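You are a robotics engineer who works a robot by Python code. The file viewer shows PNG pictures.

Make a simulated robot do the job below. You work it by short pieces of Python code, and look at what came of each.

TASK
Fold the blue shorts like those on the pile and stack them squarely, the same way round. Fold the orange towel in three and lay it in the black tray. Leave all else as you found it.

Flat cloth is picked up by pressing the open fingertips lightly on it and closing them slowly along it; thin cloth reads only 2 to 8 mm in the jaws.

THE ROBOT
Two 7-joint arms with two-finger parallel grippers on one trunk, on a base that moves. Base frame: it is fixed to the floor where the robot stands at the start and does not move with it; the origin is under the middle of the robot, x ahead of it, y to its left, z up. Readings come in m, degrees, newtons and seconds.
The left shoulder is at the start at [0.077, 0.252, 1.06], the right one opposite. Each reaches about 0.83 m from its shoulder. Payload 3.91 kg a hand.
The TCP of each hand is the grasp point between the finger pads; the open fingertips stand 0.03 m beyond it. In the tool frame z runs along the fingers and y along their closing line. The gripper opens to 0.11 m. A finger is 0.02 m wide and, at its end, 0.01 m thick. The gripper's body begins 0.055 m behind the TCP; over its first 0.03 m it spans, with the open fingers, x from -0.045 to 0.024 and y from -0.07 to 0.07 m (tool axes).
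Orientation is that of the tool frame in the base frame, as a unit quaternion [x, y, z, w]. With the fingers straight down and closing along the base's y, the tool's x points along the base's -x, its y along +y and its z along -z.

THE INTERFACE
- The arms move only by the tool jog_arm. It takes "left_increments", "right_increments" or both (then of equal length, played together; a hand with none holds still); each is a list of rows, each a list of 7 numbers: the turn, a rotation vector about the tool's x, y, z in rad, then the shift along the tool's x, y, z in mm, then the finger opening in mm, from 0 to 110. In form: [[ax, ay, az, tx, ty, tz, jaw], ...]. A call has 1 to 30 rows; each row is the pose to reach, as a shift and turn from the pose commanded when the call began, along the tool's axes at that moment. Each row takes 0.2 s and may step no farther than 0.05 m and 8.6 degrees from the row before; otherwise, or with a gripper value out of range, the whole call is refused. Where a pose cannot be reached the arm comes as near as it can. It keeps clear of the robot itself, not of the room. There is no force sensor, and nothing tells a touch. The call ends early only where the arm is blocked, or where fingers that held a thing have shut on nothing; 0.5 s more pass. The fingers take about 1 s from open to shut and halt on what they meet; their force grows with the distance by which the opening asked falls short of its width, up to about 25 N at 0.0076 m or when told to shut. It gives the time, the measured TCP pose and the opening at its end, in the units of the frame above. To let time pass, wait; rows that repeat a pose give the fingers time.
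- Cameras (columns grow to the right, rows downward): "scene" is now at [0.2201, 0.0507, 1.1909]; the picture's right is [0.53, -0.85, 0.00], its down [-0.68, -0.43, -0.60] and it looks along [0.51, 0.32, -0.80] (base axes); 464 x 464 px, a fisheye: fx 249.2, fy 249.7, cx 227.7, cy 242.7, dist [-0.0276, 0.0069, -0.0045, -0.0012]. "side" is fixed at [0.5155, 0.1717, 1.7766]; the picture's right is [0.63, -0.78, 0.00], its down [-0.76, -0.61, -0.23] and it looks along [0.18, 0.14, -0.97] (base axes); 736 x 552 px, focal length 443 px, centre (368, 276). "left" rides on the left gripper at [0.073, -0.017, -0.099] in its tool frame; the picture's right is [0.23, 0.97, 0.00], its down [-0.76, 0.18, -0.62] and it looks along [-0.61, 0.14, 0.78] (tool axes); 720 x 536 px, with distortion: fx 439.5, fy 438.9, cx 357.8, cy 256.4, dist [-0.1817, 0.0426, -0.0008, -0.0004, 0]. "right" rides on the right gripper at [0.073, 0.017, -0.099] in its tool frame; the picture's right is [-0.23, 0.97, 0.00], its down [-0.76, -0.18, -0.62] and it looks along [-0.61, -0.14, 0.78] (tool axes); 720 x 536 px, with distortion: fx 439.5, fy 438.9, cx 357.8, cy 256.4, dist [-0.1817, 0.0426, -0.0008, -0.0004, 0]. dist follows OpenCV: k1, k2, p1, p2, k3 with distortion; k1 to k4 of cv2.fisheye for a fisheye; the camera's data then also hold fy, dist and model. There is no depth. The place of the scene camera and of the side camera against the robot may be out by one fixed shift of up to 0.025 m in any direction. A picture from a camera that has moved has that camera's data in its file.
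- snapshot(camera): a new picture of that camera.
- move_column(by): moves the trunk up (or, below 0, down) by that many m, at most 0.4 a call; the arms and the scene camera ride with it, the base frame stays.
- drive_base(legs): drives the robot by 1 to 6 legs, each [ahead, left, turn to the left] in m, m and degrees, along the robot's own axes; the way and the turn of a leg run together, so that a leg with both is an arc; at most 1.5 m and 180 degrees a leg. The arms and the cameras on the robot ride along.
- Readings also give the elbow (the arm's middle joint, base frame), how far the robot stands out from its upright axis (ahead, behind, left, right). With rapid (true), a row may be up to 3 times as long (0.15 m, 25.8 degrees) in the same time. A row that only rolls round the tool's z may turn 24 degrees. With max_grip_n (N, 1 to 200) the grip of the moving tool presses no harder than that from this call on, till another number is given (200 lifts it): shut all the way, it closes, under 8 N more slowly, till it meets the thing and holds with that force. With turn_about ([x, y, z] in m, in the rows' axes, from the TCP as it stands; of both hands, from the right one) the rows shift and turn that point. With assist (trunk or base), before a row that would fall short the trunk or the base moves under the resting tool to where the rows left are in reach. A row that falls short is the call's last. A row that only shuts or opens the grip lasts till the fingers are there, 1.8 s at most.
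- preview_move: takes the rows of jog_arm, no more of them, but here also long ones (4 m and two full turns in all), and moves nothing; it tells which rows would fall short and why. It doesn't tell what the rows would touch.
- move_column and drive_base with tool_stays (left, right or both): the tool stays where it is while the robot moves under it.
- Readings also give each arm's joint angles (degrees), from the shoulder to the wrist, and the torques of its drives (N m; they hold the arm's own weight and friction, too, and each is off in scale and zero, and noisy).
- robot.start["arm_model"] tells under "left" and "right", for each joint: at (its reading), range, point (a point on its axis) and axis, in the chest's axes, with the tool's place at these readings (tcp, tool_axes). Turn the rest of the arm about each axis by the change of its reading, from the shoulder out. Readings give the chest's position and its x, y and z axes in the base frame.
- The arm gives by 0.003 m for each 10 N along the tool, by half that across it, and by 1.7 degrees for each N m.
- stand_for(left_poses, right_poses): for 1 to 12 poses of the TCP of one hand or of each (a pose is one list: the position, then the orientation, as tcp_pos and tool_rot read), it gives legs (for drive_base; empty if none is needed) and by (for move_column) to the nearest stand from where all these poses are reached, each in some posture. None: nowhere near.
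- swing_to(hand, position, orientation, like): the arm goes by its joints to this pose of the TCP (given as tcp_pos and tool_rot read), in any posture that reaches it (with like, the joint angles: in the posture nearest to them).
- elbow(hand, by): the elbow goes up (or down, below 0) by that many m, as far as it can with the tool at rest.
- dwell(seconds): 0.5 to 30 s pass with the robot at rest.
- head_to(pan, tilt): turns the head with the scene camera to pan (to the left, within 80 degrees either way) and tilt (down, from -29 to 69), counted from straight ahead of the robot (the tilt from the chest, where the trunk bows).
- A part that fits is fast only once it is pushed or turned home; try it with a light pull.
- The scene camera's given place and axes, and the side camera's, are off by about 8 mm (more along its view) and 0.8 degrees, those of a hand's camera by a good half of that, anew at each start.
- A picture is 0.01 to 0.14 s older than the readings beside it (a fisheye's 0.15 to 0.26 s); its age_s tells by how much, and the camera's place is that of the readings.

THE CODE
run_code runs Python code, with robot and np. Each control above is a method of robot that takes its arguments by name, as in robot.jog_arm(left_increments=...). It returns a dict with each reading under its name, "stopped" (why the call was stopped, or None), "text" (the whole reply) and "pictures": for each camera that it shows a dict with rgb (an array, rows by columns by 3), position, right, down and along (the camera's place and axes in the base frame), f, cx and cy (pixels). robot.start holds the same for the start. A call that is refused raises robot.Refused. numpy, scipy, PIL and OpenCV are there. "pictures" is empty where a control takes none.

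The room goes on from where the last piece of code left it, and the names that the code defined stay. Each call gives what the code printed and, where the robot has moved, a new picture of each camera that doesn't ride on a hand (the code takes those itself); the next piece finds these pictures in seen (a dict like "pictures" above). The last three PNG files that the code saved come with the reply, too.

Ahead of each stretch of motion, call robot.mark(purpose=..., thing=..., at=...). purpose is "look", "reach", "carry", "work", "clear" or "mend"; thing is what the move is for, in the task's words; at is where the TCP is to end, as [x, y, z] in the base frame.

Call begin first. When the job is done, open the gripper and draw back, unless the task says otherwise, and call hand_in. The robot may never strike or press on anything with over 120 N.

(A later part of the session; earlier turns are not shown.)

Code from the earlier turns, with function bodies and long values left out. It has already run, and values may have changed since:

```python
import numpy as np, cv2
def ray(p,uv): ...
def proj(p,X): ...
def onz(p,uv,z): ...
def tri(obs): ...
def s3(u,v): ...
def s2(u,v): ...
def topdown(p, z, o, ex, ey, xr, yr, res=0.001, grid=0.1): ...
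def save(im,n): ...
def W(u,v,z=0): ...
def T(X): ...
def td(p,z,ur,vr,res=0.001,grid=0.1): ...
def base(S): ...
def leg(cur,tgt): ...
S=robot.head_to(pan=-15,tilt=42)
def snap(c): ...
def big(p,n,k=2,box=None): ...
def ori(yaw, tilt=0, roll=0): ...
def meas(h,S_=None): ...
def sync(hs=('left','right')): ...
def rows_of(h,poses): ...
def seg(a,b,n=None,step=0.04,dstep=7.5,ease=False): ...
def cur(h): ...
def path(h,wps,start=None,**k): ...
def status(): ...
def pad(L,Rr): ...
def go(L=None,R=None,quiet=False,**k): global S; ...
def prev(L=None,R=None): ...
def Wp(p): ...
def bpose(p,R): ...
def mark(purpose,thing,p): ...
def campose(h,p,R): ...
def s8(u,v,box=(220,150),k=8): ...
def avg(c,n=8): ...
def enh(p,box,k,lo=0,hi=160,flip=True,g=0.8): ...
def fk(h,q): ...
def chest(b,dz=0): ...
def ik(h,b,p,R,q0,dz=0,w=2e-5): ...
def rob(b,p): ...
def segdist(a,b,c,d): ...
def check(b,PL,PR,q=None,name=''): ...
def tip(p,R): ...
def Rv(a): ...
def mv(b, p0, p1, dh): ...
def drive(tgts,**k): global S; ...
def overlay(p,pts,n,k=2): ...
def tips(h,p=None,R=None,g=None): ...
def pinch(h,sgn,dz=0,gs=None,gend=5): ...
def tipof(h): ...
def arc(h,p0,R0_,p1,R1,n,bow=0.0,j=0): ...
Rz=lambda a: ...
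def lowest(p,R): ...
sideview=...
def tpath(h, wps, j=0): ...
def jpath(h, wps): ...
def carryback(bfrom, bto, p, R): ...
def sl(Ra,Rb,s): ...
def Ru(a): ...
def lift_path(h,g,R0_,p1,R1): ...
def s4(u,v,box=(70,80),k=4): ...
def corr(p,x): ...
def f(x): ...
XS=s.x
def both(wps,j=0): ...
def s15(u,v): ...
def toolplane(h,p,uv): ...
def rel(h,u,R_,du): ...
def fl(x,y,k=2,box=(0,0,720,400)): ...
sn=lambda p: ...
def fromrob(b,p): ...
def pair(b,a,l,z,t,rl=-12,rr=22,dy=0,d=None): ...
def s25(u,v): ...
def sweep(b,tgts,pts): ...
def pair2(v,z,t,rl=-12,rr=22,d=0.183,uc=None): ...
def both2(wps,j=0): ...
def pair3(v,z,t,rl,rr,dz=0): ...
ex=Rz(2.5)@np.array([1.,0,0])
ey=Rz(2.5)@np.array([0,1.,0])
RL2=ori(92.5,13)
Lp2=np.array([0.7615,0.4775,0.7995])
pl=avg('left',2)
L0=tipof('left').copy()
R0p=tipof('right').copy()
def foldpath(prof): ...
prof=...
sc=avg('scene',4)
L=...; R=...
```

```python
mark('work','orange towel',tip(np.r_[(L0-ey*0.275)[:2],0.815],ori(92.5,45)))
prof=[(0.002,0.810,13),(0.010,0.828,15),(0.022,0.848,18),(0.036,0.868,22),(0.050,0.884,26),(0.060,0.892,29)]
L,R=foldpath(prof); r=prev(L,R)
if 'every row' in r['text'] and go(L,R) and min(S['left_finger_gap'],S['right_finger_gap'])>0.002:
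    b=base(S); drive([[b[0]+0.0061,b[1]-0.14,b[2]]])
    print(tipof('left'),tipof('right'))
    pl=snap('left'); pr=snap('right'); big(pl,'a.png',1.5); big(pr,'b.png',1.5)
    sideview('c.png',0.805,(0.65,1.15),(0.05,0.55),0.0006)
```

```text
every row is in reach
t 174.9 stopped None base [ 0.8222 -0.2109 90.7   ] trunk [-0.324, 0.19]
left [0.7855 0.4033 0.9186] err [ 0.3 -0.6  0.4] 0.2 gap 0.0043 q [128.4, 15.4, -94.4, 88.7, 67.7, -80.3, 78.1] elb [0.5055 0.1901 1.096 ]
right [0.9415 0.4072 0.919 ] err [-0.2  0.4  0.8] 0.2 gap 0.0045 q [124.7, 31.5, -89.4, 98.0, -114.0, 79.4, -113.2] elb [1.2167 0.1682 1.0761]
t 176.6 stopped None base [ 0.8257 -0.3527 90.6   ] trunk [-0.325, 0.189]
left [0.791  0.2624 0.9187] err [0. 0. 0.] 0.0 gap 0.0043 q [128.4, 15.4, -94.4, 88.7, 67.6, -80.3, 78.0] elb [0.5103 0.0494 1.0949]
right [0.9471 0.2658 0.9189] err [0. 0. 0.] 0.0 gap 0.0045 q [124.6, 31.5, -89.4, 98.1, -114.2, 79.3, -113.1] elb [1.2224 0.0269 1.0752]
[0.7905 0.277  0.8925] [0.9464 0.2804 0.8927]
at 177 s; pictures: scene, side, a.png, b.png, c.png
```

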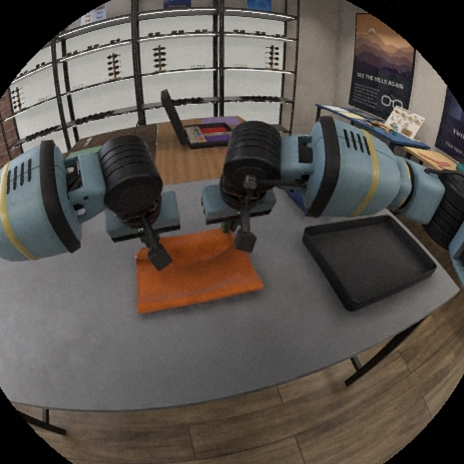

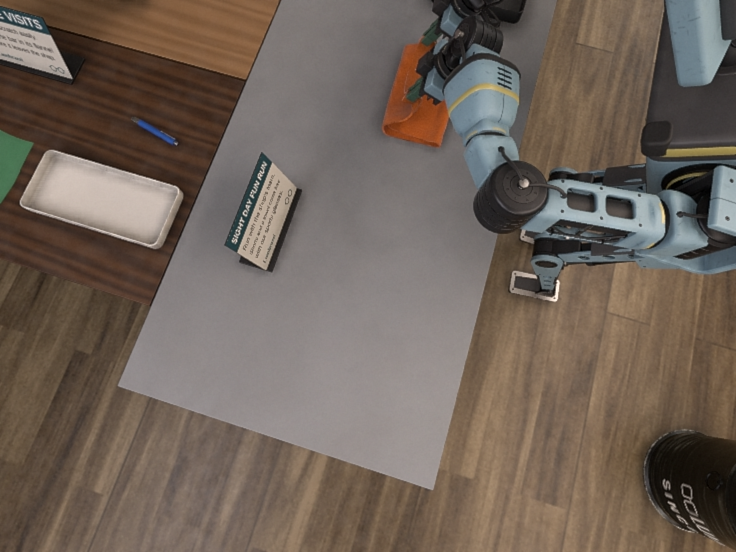

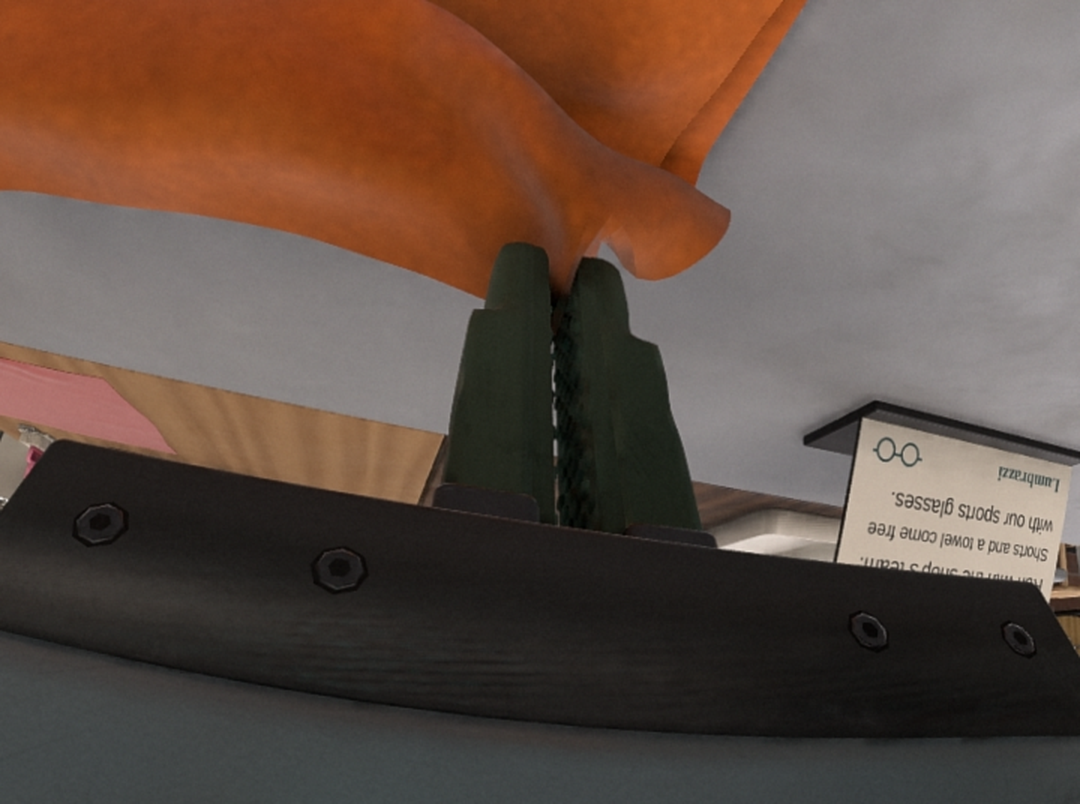

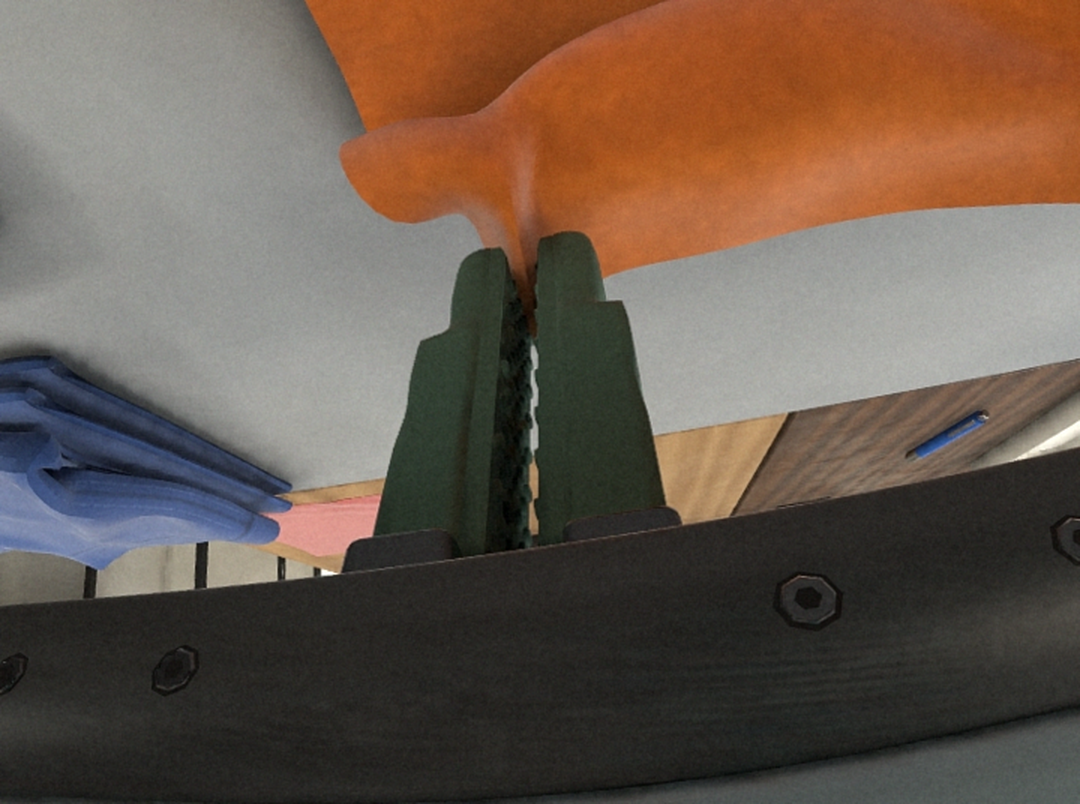

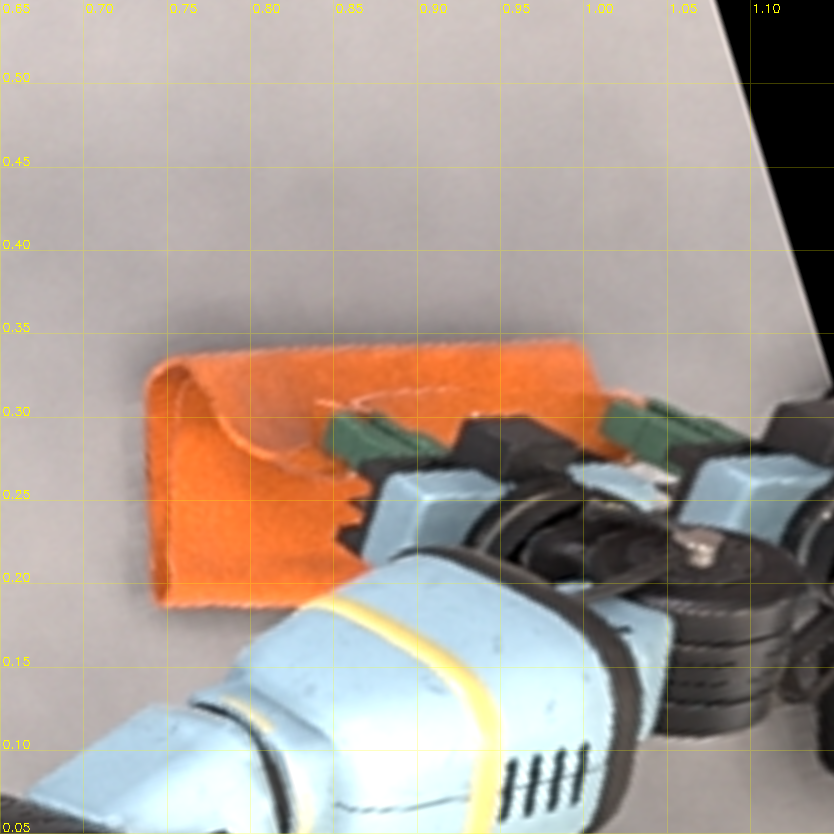

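```python
prof=[(0.218,0.883,33),(0.236,0.870,38),(0.251,0.856,43),(0.262,0.844,47),(0.270,0.835,50)]
L,R=foldpath(prof); r=prev(L,R); print(lowest(L[-1][0],L[-1][1]))
if 'every row' in r['text'] and go(L,R):
    print(tipof('left'),tipof('right'))
    pl=snap('left'); pr=snap('right'); big(pl,'a.png',1.5); big(pr,'b.png',1.5)
    sideview('c.png',0.805,(0.65,1.15),(0.05,0.55),0.0006)
```

```text
every row is in reach
[[0.7652 0.0613 0.84  ]
 [0.8351 0.0644 0.84  ]]
t 178.3 stopped None base [ 0.8258 -0.3532 90.6   ] trunk [-0.325, 0.189]
left [0.7944 0.185  0.8545] err [-0.3 -0.7  0.2] 0.2 gap 0.0043 q [123.7, 16.3, -106.5, 113.8, 35.8, -87.7, 108.2] elb [0.5039 0.0496 1.0608]
right [0.9515 0.1885 0.8548] err [ 0.2 -0.1  0.5] 0.3 gap 0.0045 q [115.7, 38.8, -98.9, 125.1, -152.0, 81.6, -87.2] elb [1.2601 0.0031 1.0248]
[0.7938 0.2087 0.835 ] [0.9503 0.2116 0.835 ]
at 178 s; pictures: scene, side, a.png, b.png, c.png
```

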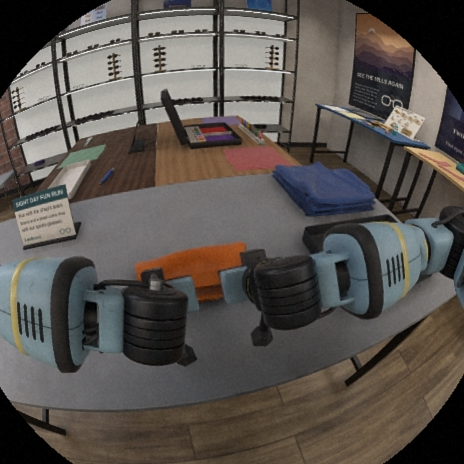

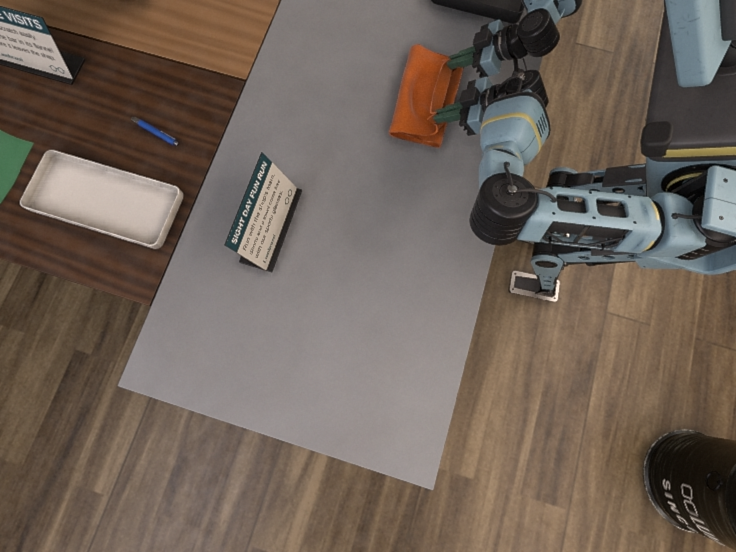

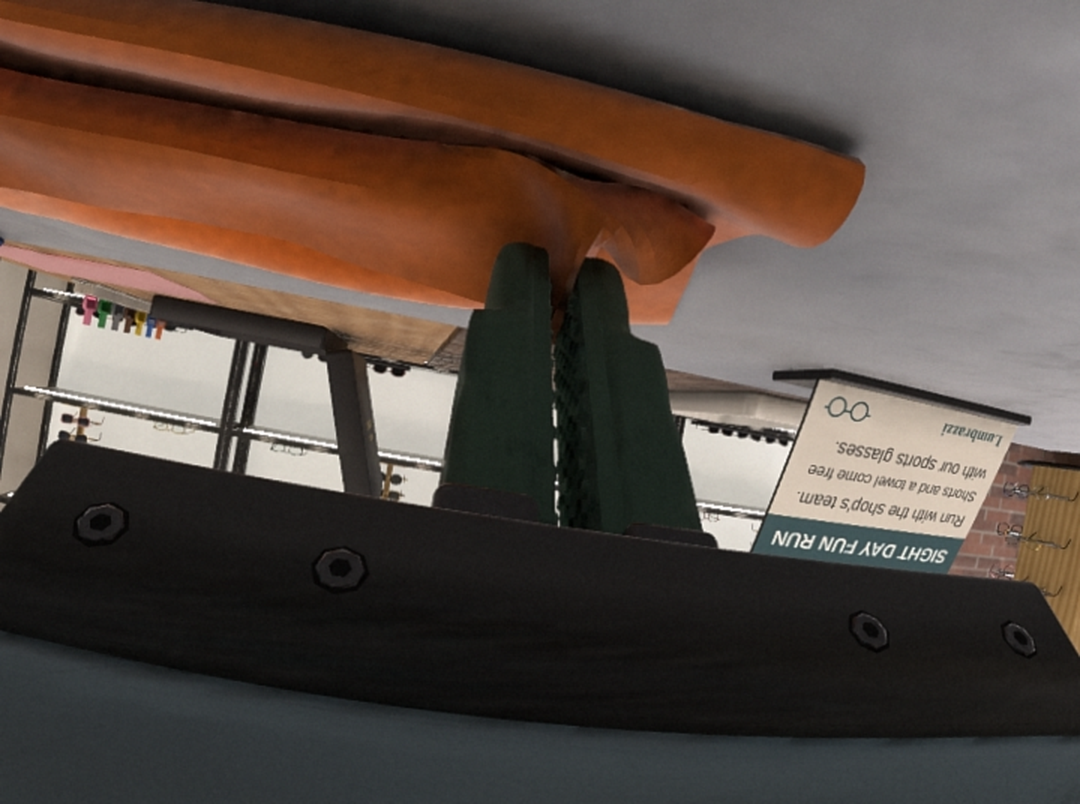

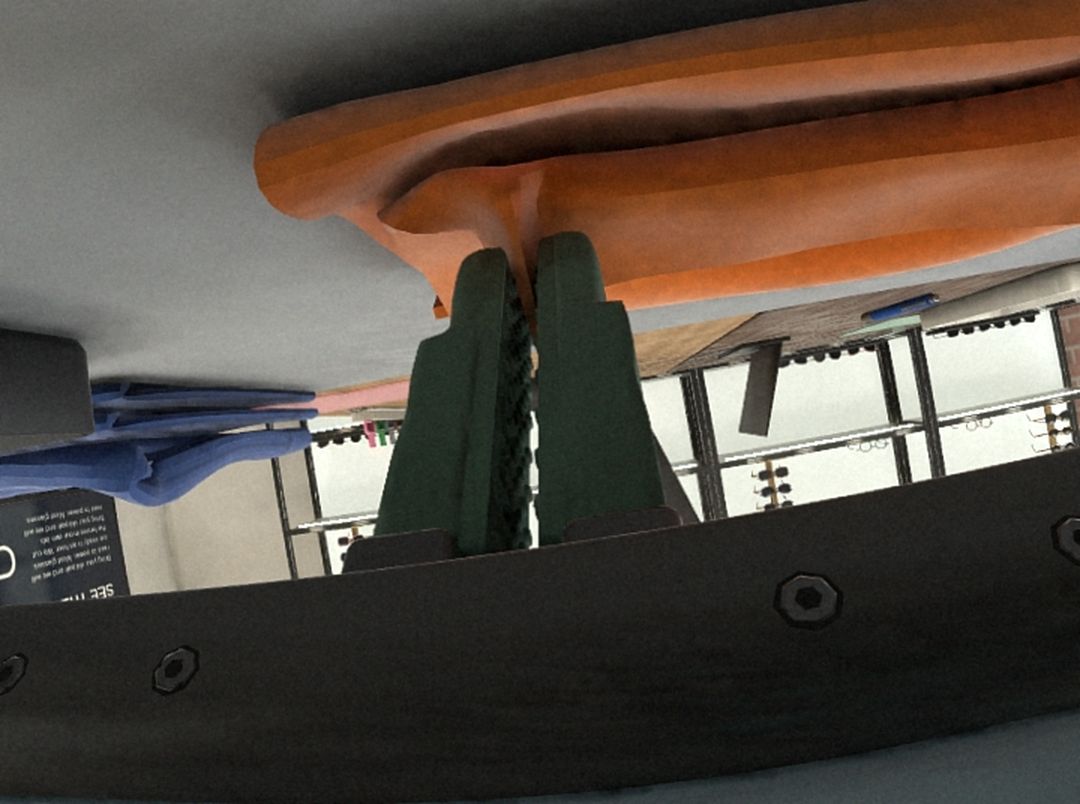

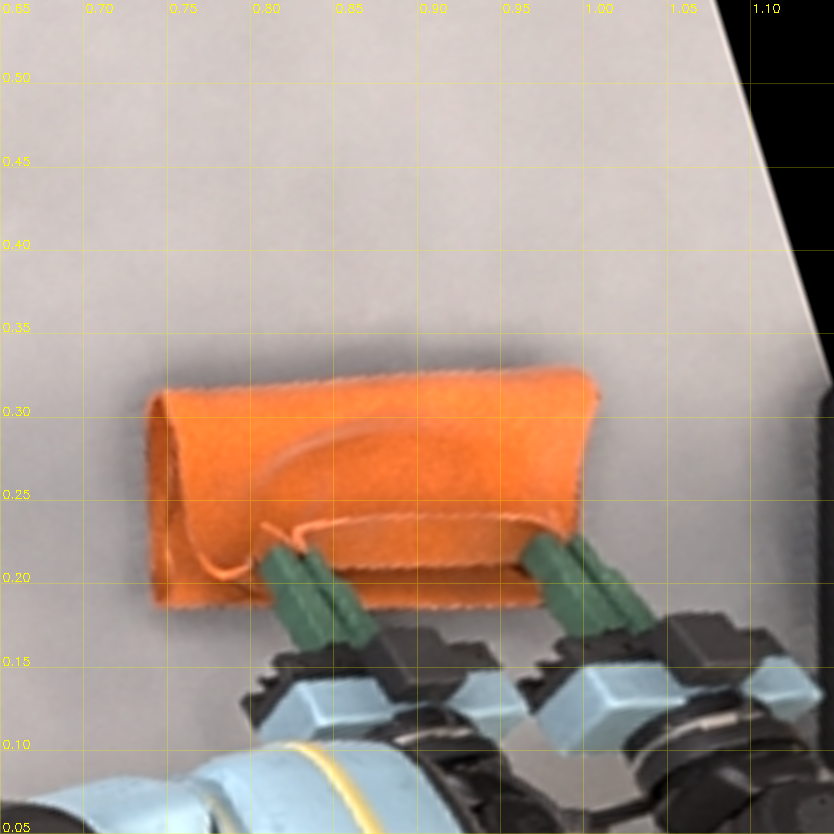

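```python
mark('mend','orange towel',tip(np.r_[(L0-ey*0.225)[:2],0.866],ori(92.5,70)))
prof=[(0.260,0.843,54),(0.247,0.852,59),(0.235,0.860,64),(0.226,0.865,68),(0.222,0.867,70)]
L,R=foldpath(prof); r=prev(L,R); print(lowest(L[-1][0],L[-1][1]))
q=check(base(S),L[-1][:2],R[-1][:2])
if 'every row' in r['text'] and go(L,R):
    print(tipof('left'),tipof('right'))
    pl=snap('left'); pr=snap('right'); big(pl,'a.png',1.5); big(pr,'b.png',1.5)
    sideview('c.png',0.805,(0.65,1.15),(0.05,0.55),0.0006)
```

```text
every row is in reach
[[0.7628 0.1164 0.8218]
 [0.8327 0.1194 0.8218]]
 left err 0.000 [ 125.   14. -113.  110.   16.  -90.  114.] sw 0.419 wrist [0.4  0.02 0.94] elb [0.41 0.31 1.06]
 right err 0.010 [ 150.   15. -144.  121. -161.   73.  -41.] sw 0.370 wrist [ 0.41 -0.13  0.95] elb [ 0.38 -0.32  1.19]
   arms apart 0.147
t 179.9 stopped None base [ 0.8258 -0.3532 90.6   ] trunk [-0.325, 0.189]
left [0.793  0.2281 0.8767] err [ 0.1 -0.4 -0.6] 0.3 gap 0.0043 q [124.4, 14.0, -113.8, 110.1, 15.5, -90.0, 113.9] elb [0.5157 0.0526 1.062 ]
right [0.9479 0.232  0.878 ] err [-1.5  0.6  0.7] 0.6 gap 0.0045 q [150.3, 12.9, -146.8, 120.8, -163.9, 73.1, -37.1] elb [1.1332 0.0283 1.1942]
[0.7917 0.2566 0.867 ] [0.9482 0.2595 0.867 ]
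at 180 s; pictures: scene, side, a.png, b.png, c.png
```

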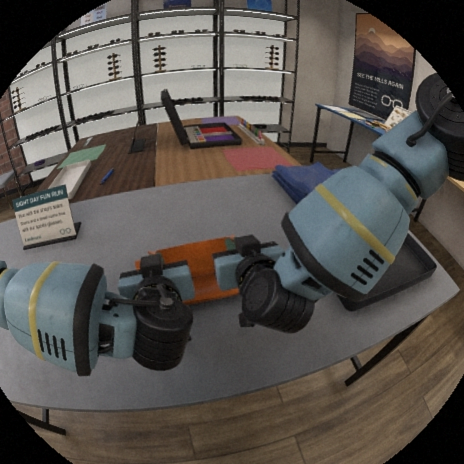

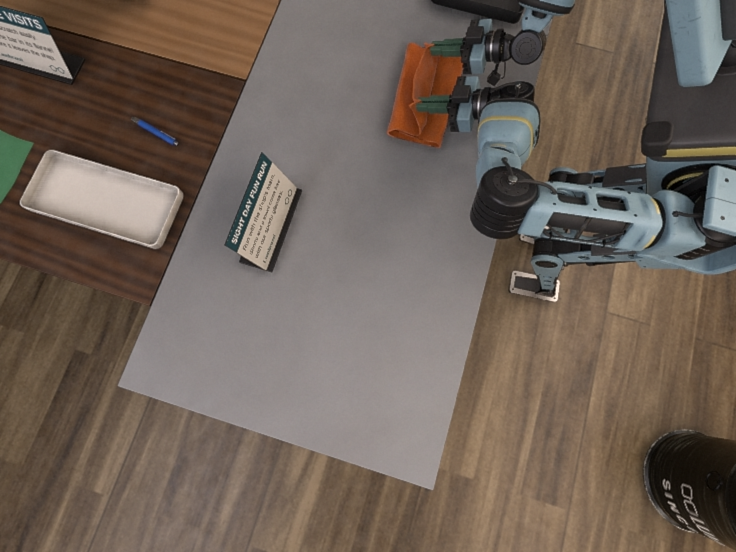

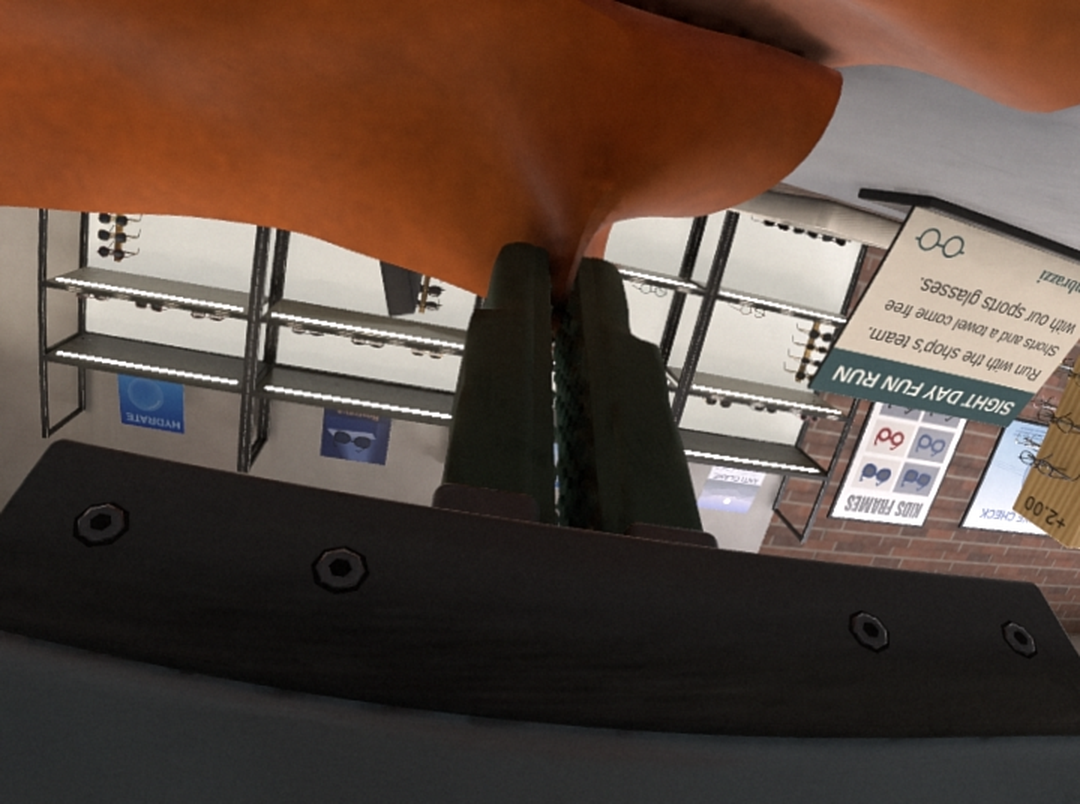

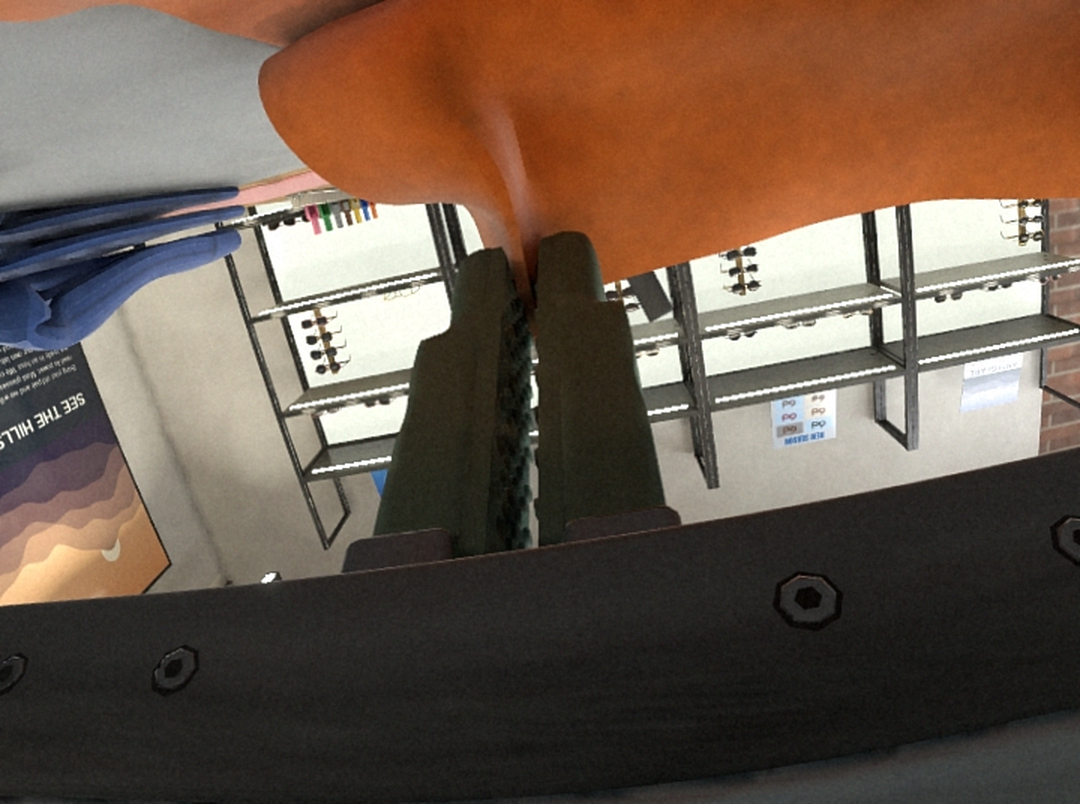

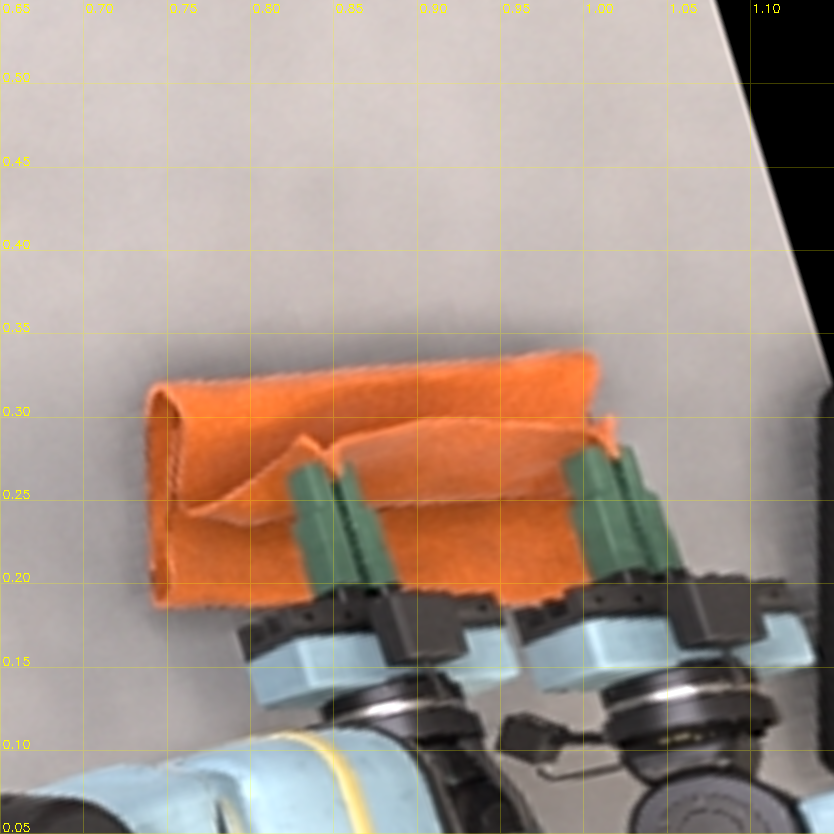

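```python
mark('mend','orange towel',tip(np.r_[(L0-ey*0.135)[:2],0.930],ori(92.5,70)))
prof=[(0.213,0.876,70),(0.195,0.893,70),(0.175,0.910,70),(0.153,0.923,70),(0.135,0.930,70)]
L,R=foldpath(prof); r=prev(L,R)
if 'every row' in r['text'] and go(L,R):
    print(tipof('left'),tipof('right'))
    pl=snap('left'); big(pl,'a.png',1.2)
    sideview('c.png',0.805,(0.65,1.15),(0.05,0.55),0.0006)
```

```text
every row is in reach
t 181.9 stopped None base [ 0.8258 -0.3532 90.6   ] trunk [-0.325, 0.189]
left [0.7895 0.3156 0.9398] err [ 0.4  0.2 -0.5] 0.3 gap 0.0043 q [129.6, 14.4, -109.0, 95.6, 22.5, -75.9, 103.7] elb [0.5145 0.0496 1.0951]
right [0.9452 0.3183 0.9398] err [-0.4  0.  -0.5] 0.1 gap 0.0045 q [145.1, 24.1, -129.8, 105.6, -159.2, 60.7, -62.5] elb [1.1893 0.023  1.166 ]
[0.7879 0.3435 0.93  ] [0.9444 0.3465 0.93  ]
at 182 s; pictures: scene, side, a.png, c.png
```

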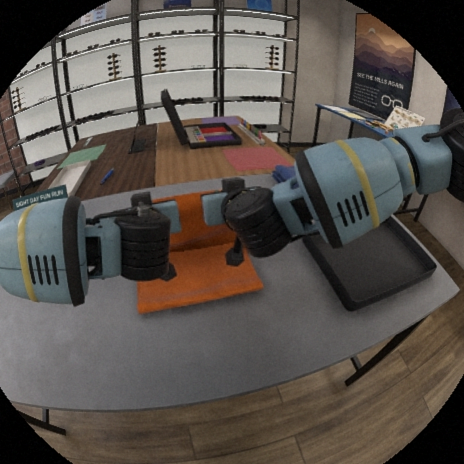

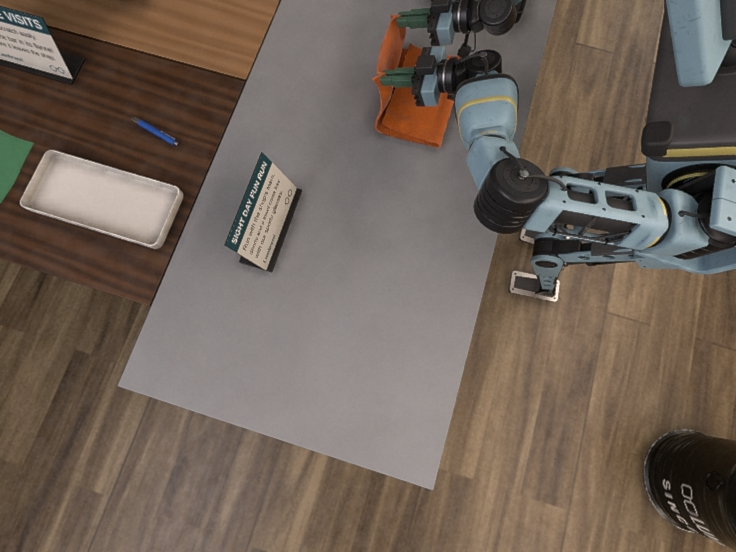

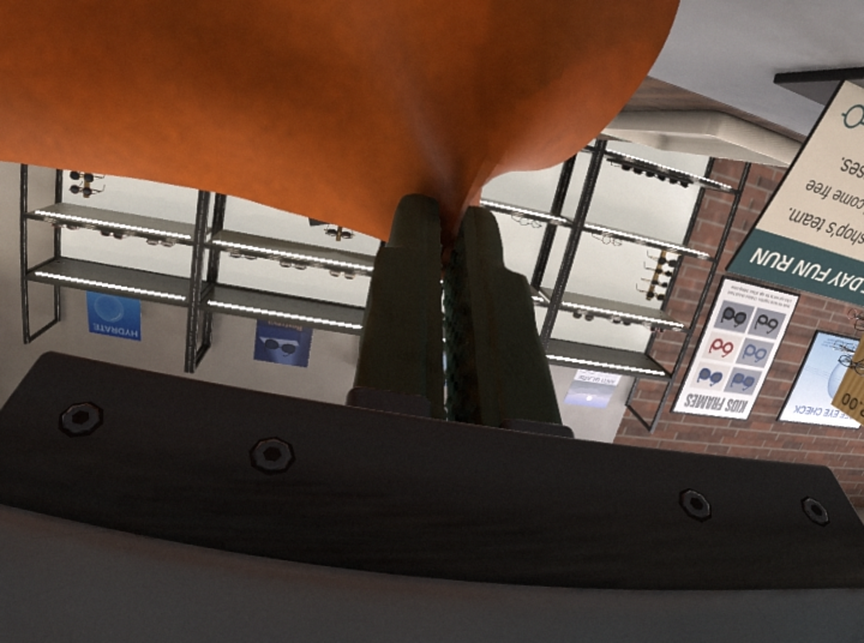

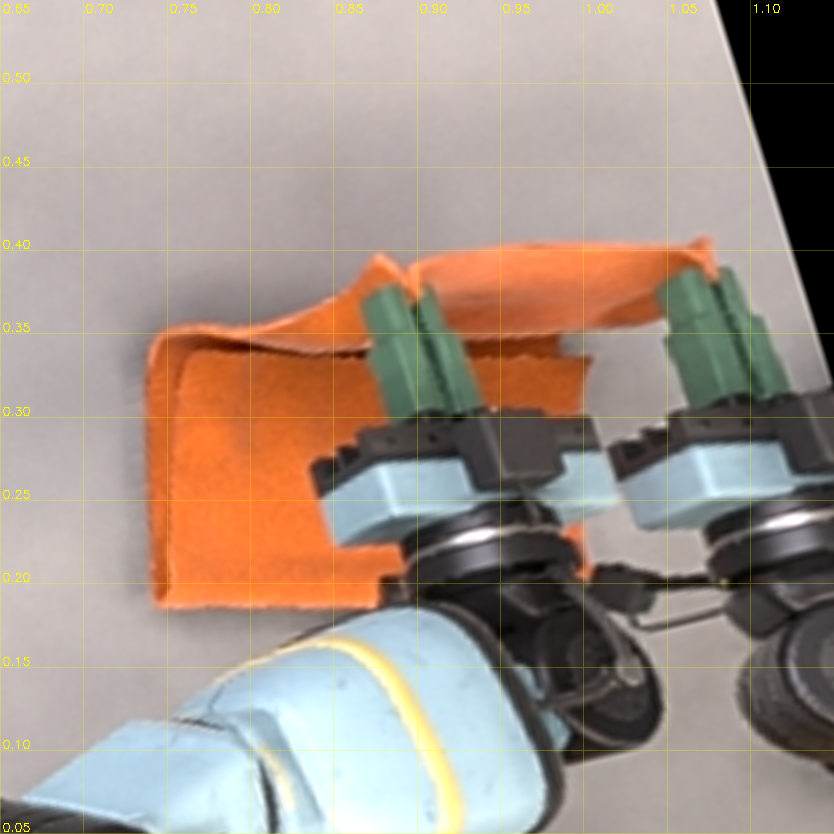

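```python
def fp2(prof):
    L=[];R=[]
    for d,z,t,dl in prof:
        Rr=ori(92.5,t)
        L.append((tip(np.r_[(L0-ey*(d-dl))[:2],z],Rr),Rr,0)); R.append((tip(np.r_[(R0p-ey*d)[:2],z],Rr),Rr,0))
    return L,R
mark('work','orange towel',tip(np.r_[(L0-ey*0.225)[:2],0.86],ori(92.5,70)))
prof=[(0.148,0.920,70,0.001),(0.168,0.902,70,0.002),(0.188,0.886,70,0.003),(0.205,0.873,70,0.004),(0.218,0.864,70,0.005),(0.226,0.860,70,0.005)]
L,R=fp2(prof); r=prev(L,R); print(lowest(L[-1][0],L[-1][1]))
if 'every row' in r['text'] and go(L,R):
    print(tipof('left'),tipof('right'))
    pl=snap('left'); big(pl,'a.png',1.2); pr=snap('right'); big(pr,'b.png',1.2)
    sideview('c.png',0.805,(0.65,1.15),(0.05,0.55),0.0006)
```

```text
right hand would fall short: row 6 (row 6: joint 3, 5 at its end (1 is at the shoulder); short by 0.01 m and 1.0 degrees; another posture of the arm reaches the last pose; with assist the robot looks for a place from which the rows are in reach)
[[0.7627 0.1174 0.8148]
 [0.8326 0.1204 0.8148]]
at 182 s; pictures: scene, side
```

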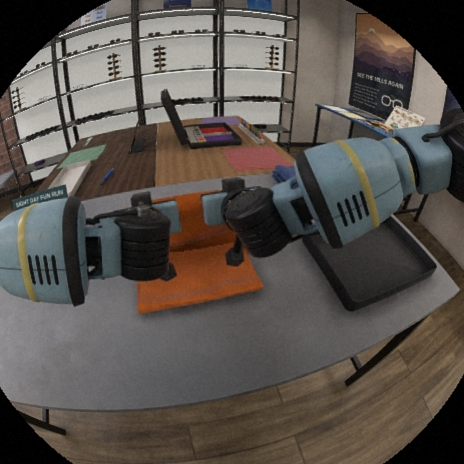

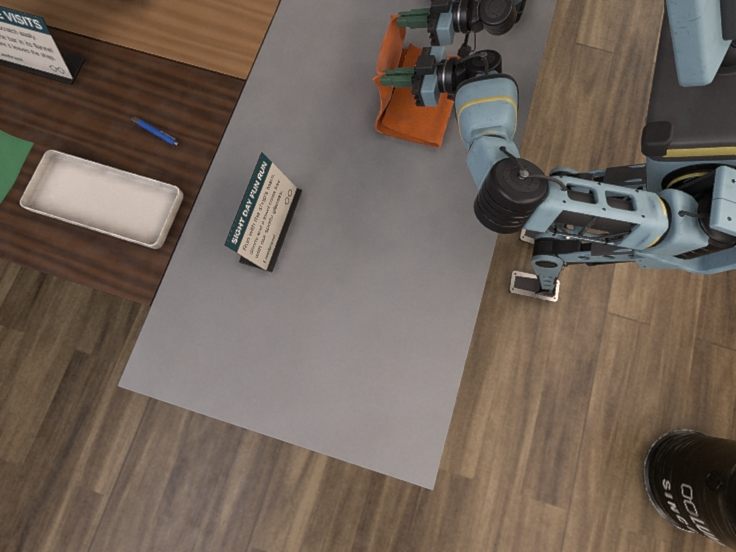

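```python
prof=[(0.148,0.920,69,0.001),(0.168,0.902,68,0.002),(0.188,0.886,67,0.003),(0.205,0.873,66,0.004),(0.218,0.864,65,0.005),(0.226,0.860,64,0.005)]
L,R=fp2(prof); r=prev(L,R); print(lowest(L[-1][0],L[-1][1]))
if 'every row' in r['text'] and go(L,R):
    print(tipof('left'),tipof('right'))
    pl=snap('left'); big(pl,'a.png',1.2); pr=snap('right'); big(pr,'b.png',1.2)
    sideview('c.png',0.805,(0.65,1.15),(0.05,0.55),0.0006)
```

```text
every row is in reach
[[0.7629 0.1134 0.8295]
 [0.8328 0.1165 0.8295]]
t 184.2 stopped None base [ 0.8258 -0.3532 90.6   ] trunk [-0.325, 0.189]
left [0.7926 0.2301 0.8728] err [-0.2 -0.6 -0.4] 0.4 gap 0.0043 q [123.9, 15.2, -111.0, 109.2, 21.0, -86.9, 110.7] elb [0.5096 0.0506 1.0631]
right [0.9495 0.2281 0.8726] err [-0.  -0.5 -0.6] 0.1 gap 0.0045 q [137.8, 28.2, -128.8, 120.9, -163.0, 73.6, -60.1] elb [1.2108 0.0252 1.1281]
[0.7916 0.2576 0.86  ] [0.9484 0.2555 0.86  ]
at 184 s; pictures: scene, side, a.png, b.png, c.png
```

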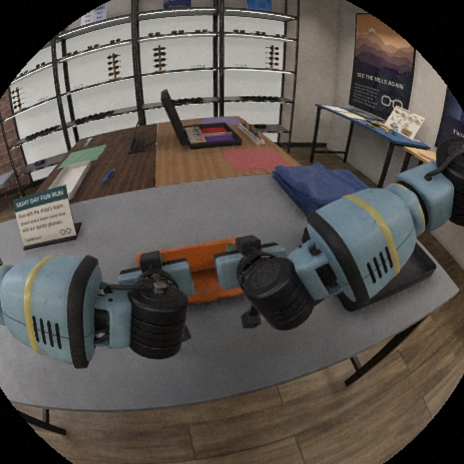

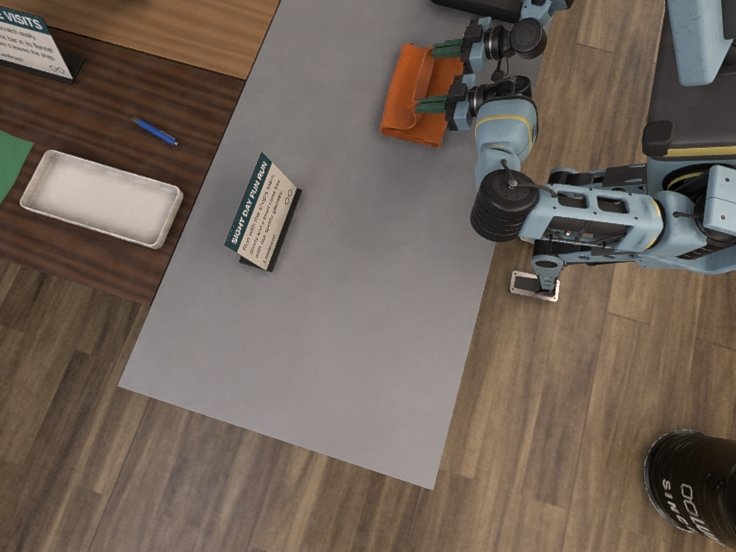

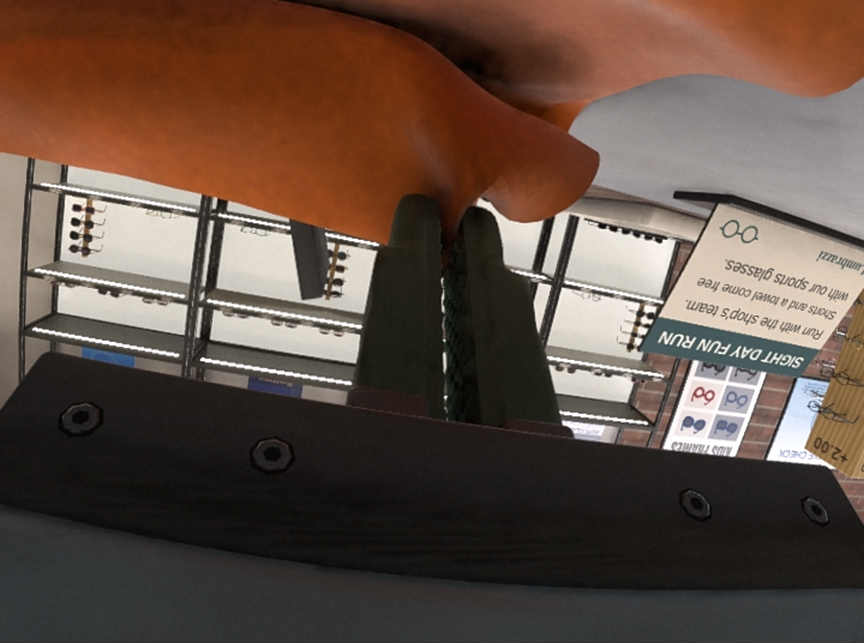

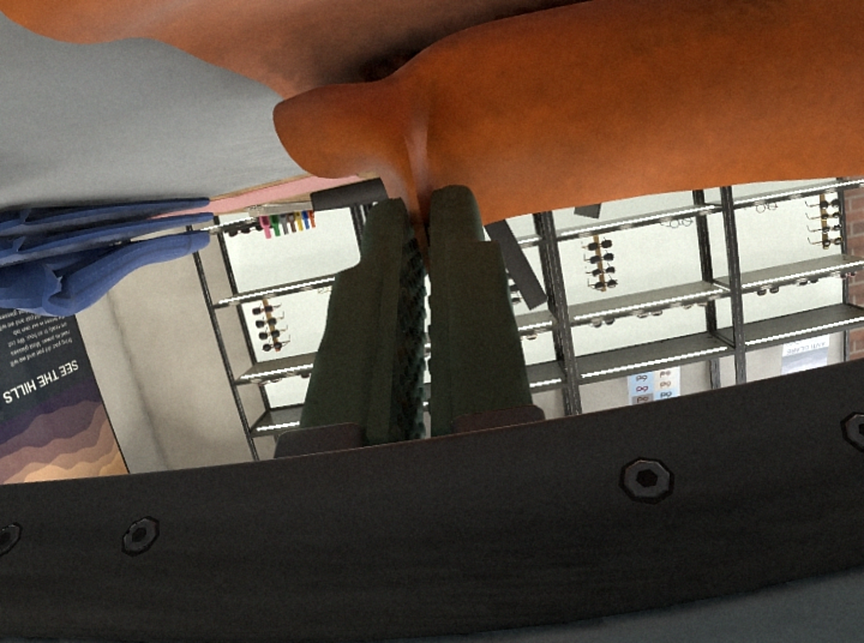

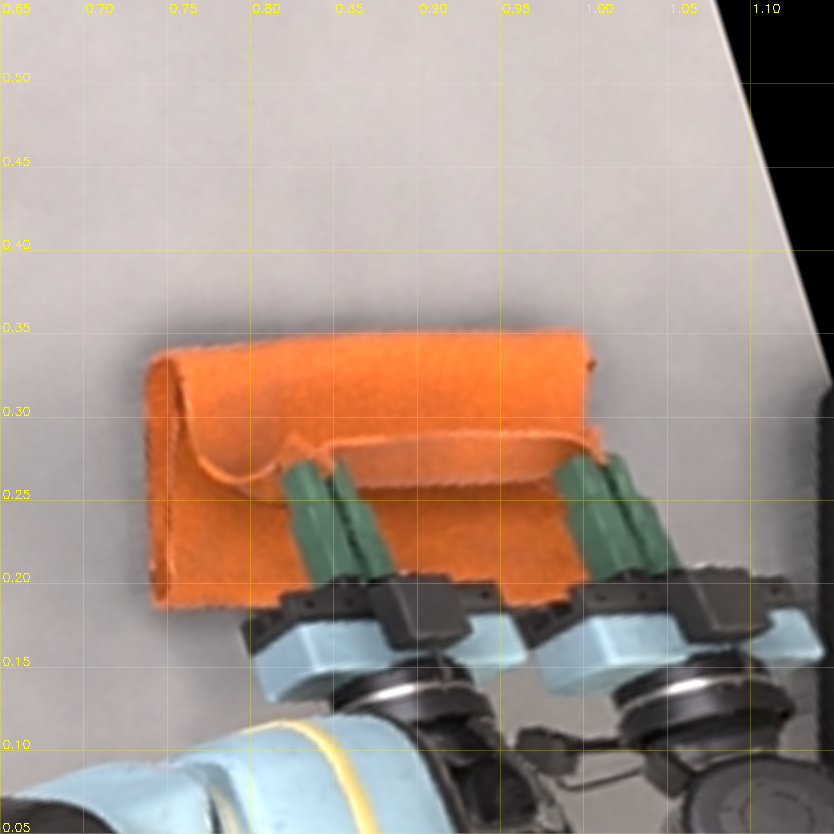

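```python
Lc=tipof('left').copy(); Rc=tipof('right').copy()
L=[];R=[]
for d,dz,t,g in [(0.004,-0.002,63,0),(0.008,-0.004,62,16),(0.014,-0.006,60,30),(0.028,-0.008,57,42),(0.050,-0.008,53,46),(0.075,-0.004,48,46),(0.095,0.004,43,46)]:
    Rr=ori(92.5,t); o=max(g-5,0)/2000
    L.append((tip(Lc-ey*d-ex*o+[0,0,dz],Rr),Rr,g)); R.append((tip(Rc-ey*d+ex*o+[0,0,dz],Rr),Rr,g))
mark('clear','orange towel',L[-1][0])
r=prev(L,R)
if 'every row' in r['text'] and go(L,R):
    print(tipof('left'),tipof('right'))
    pl=snap('left'); big(pl,'a.png',1.5); pr=snap('right'); big(pr,'b.png',1.5)
    sideview('c.png',0.81,(0.65,1.15),(0.05,0.55),0.0006)
```

```text
every row is in reach
t 186.2 stopped None base [ 0.8258 -0.3532 90.6   ] trunk [-0.325, 0.189]
left [0.7759 0.1411 0.8856] err [-0.3 -0.3 -0.3] 0.2 gap 0.0462 q [127.6, 20.4, -102.4, 123.0, 47.3, -91.1, 108.2] elb [0.4815 0.0426 1.0869]
right [0.9738 0.141  0.8856] err [-0.1 -0.1 -0.3] 0.3 gap 0.0461 q [146.1, 37.3, -123.9, 134.5, -135.3, 70.4, -71.8] elb [ 1.2562 -0.0094  1.161 ]
[0.7753 0.1618 0.864 ] [0.973  0.1615 0.864 ]
at 186 s; pictures: scene, side, a.png, b.png, c.png
```

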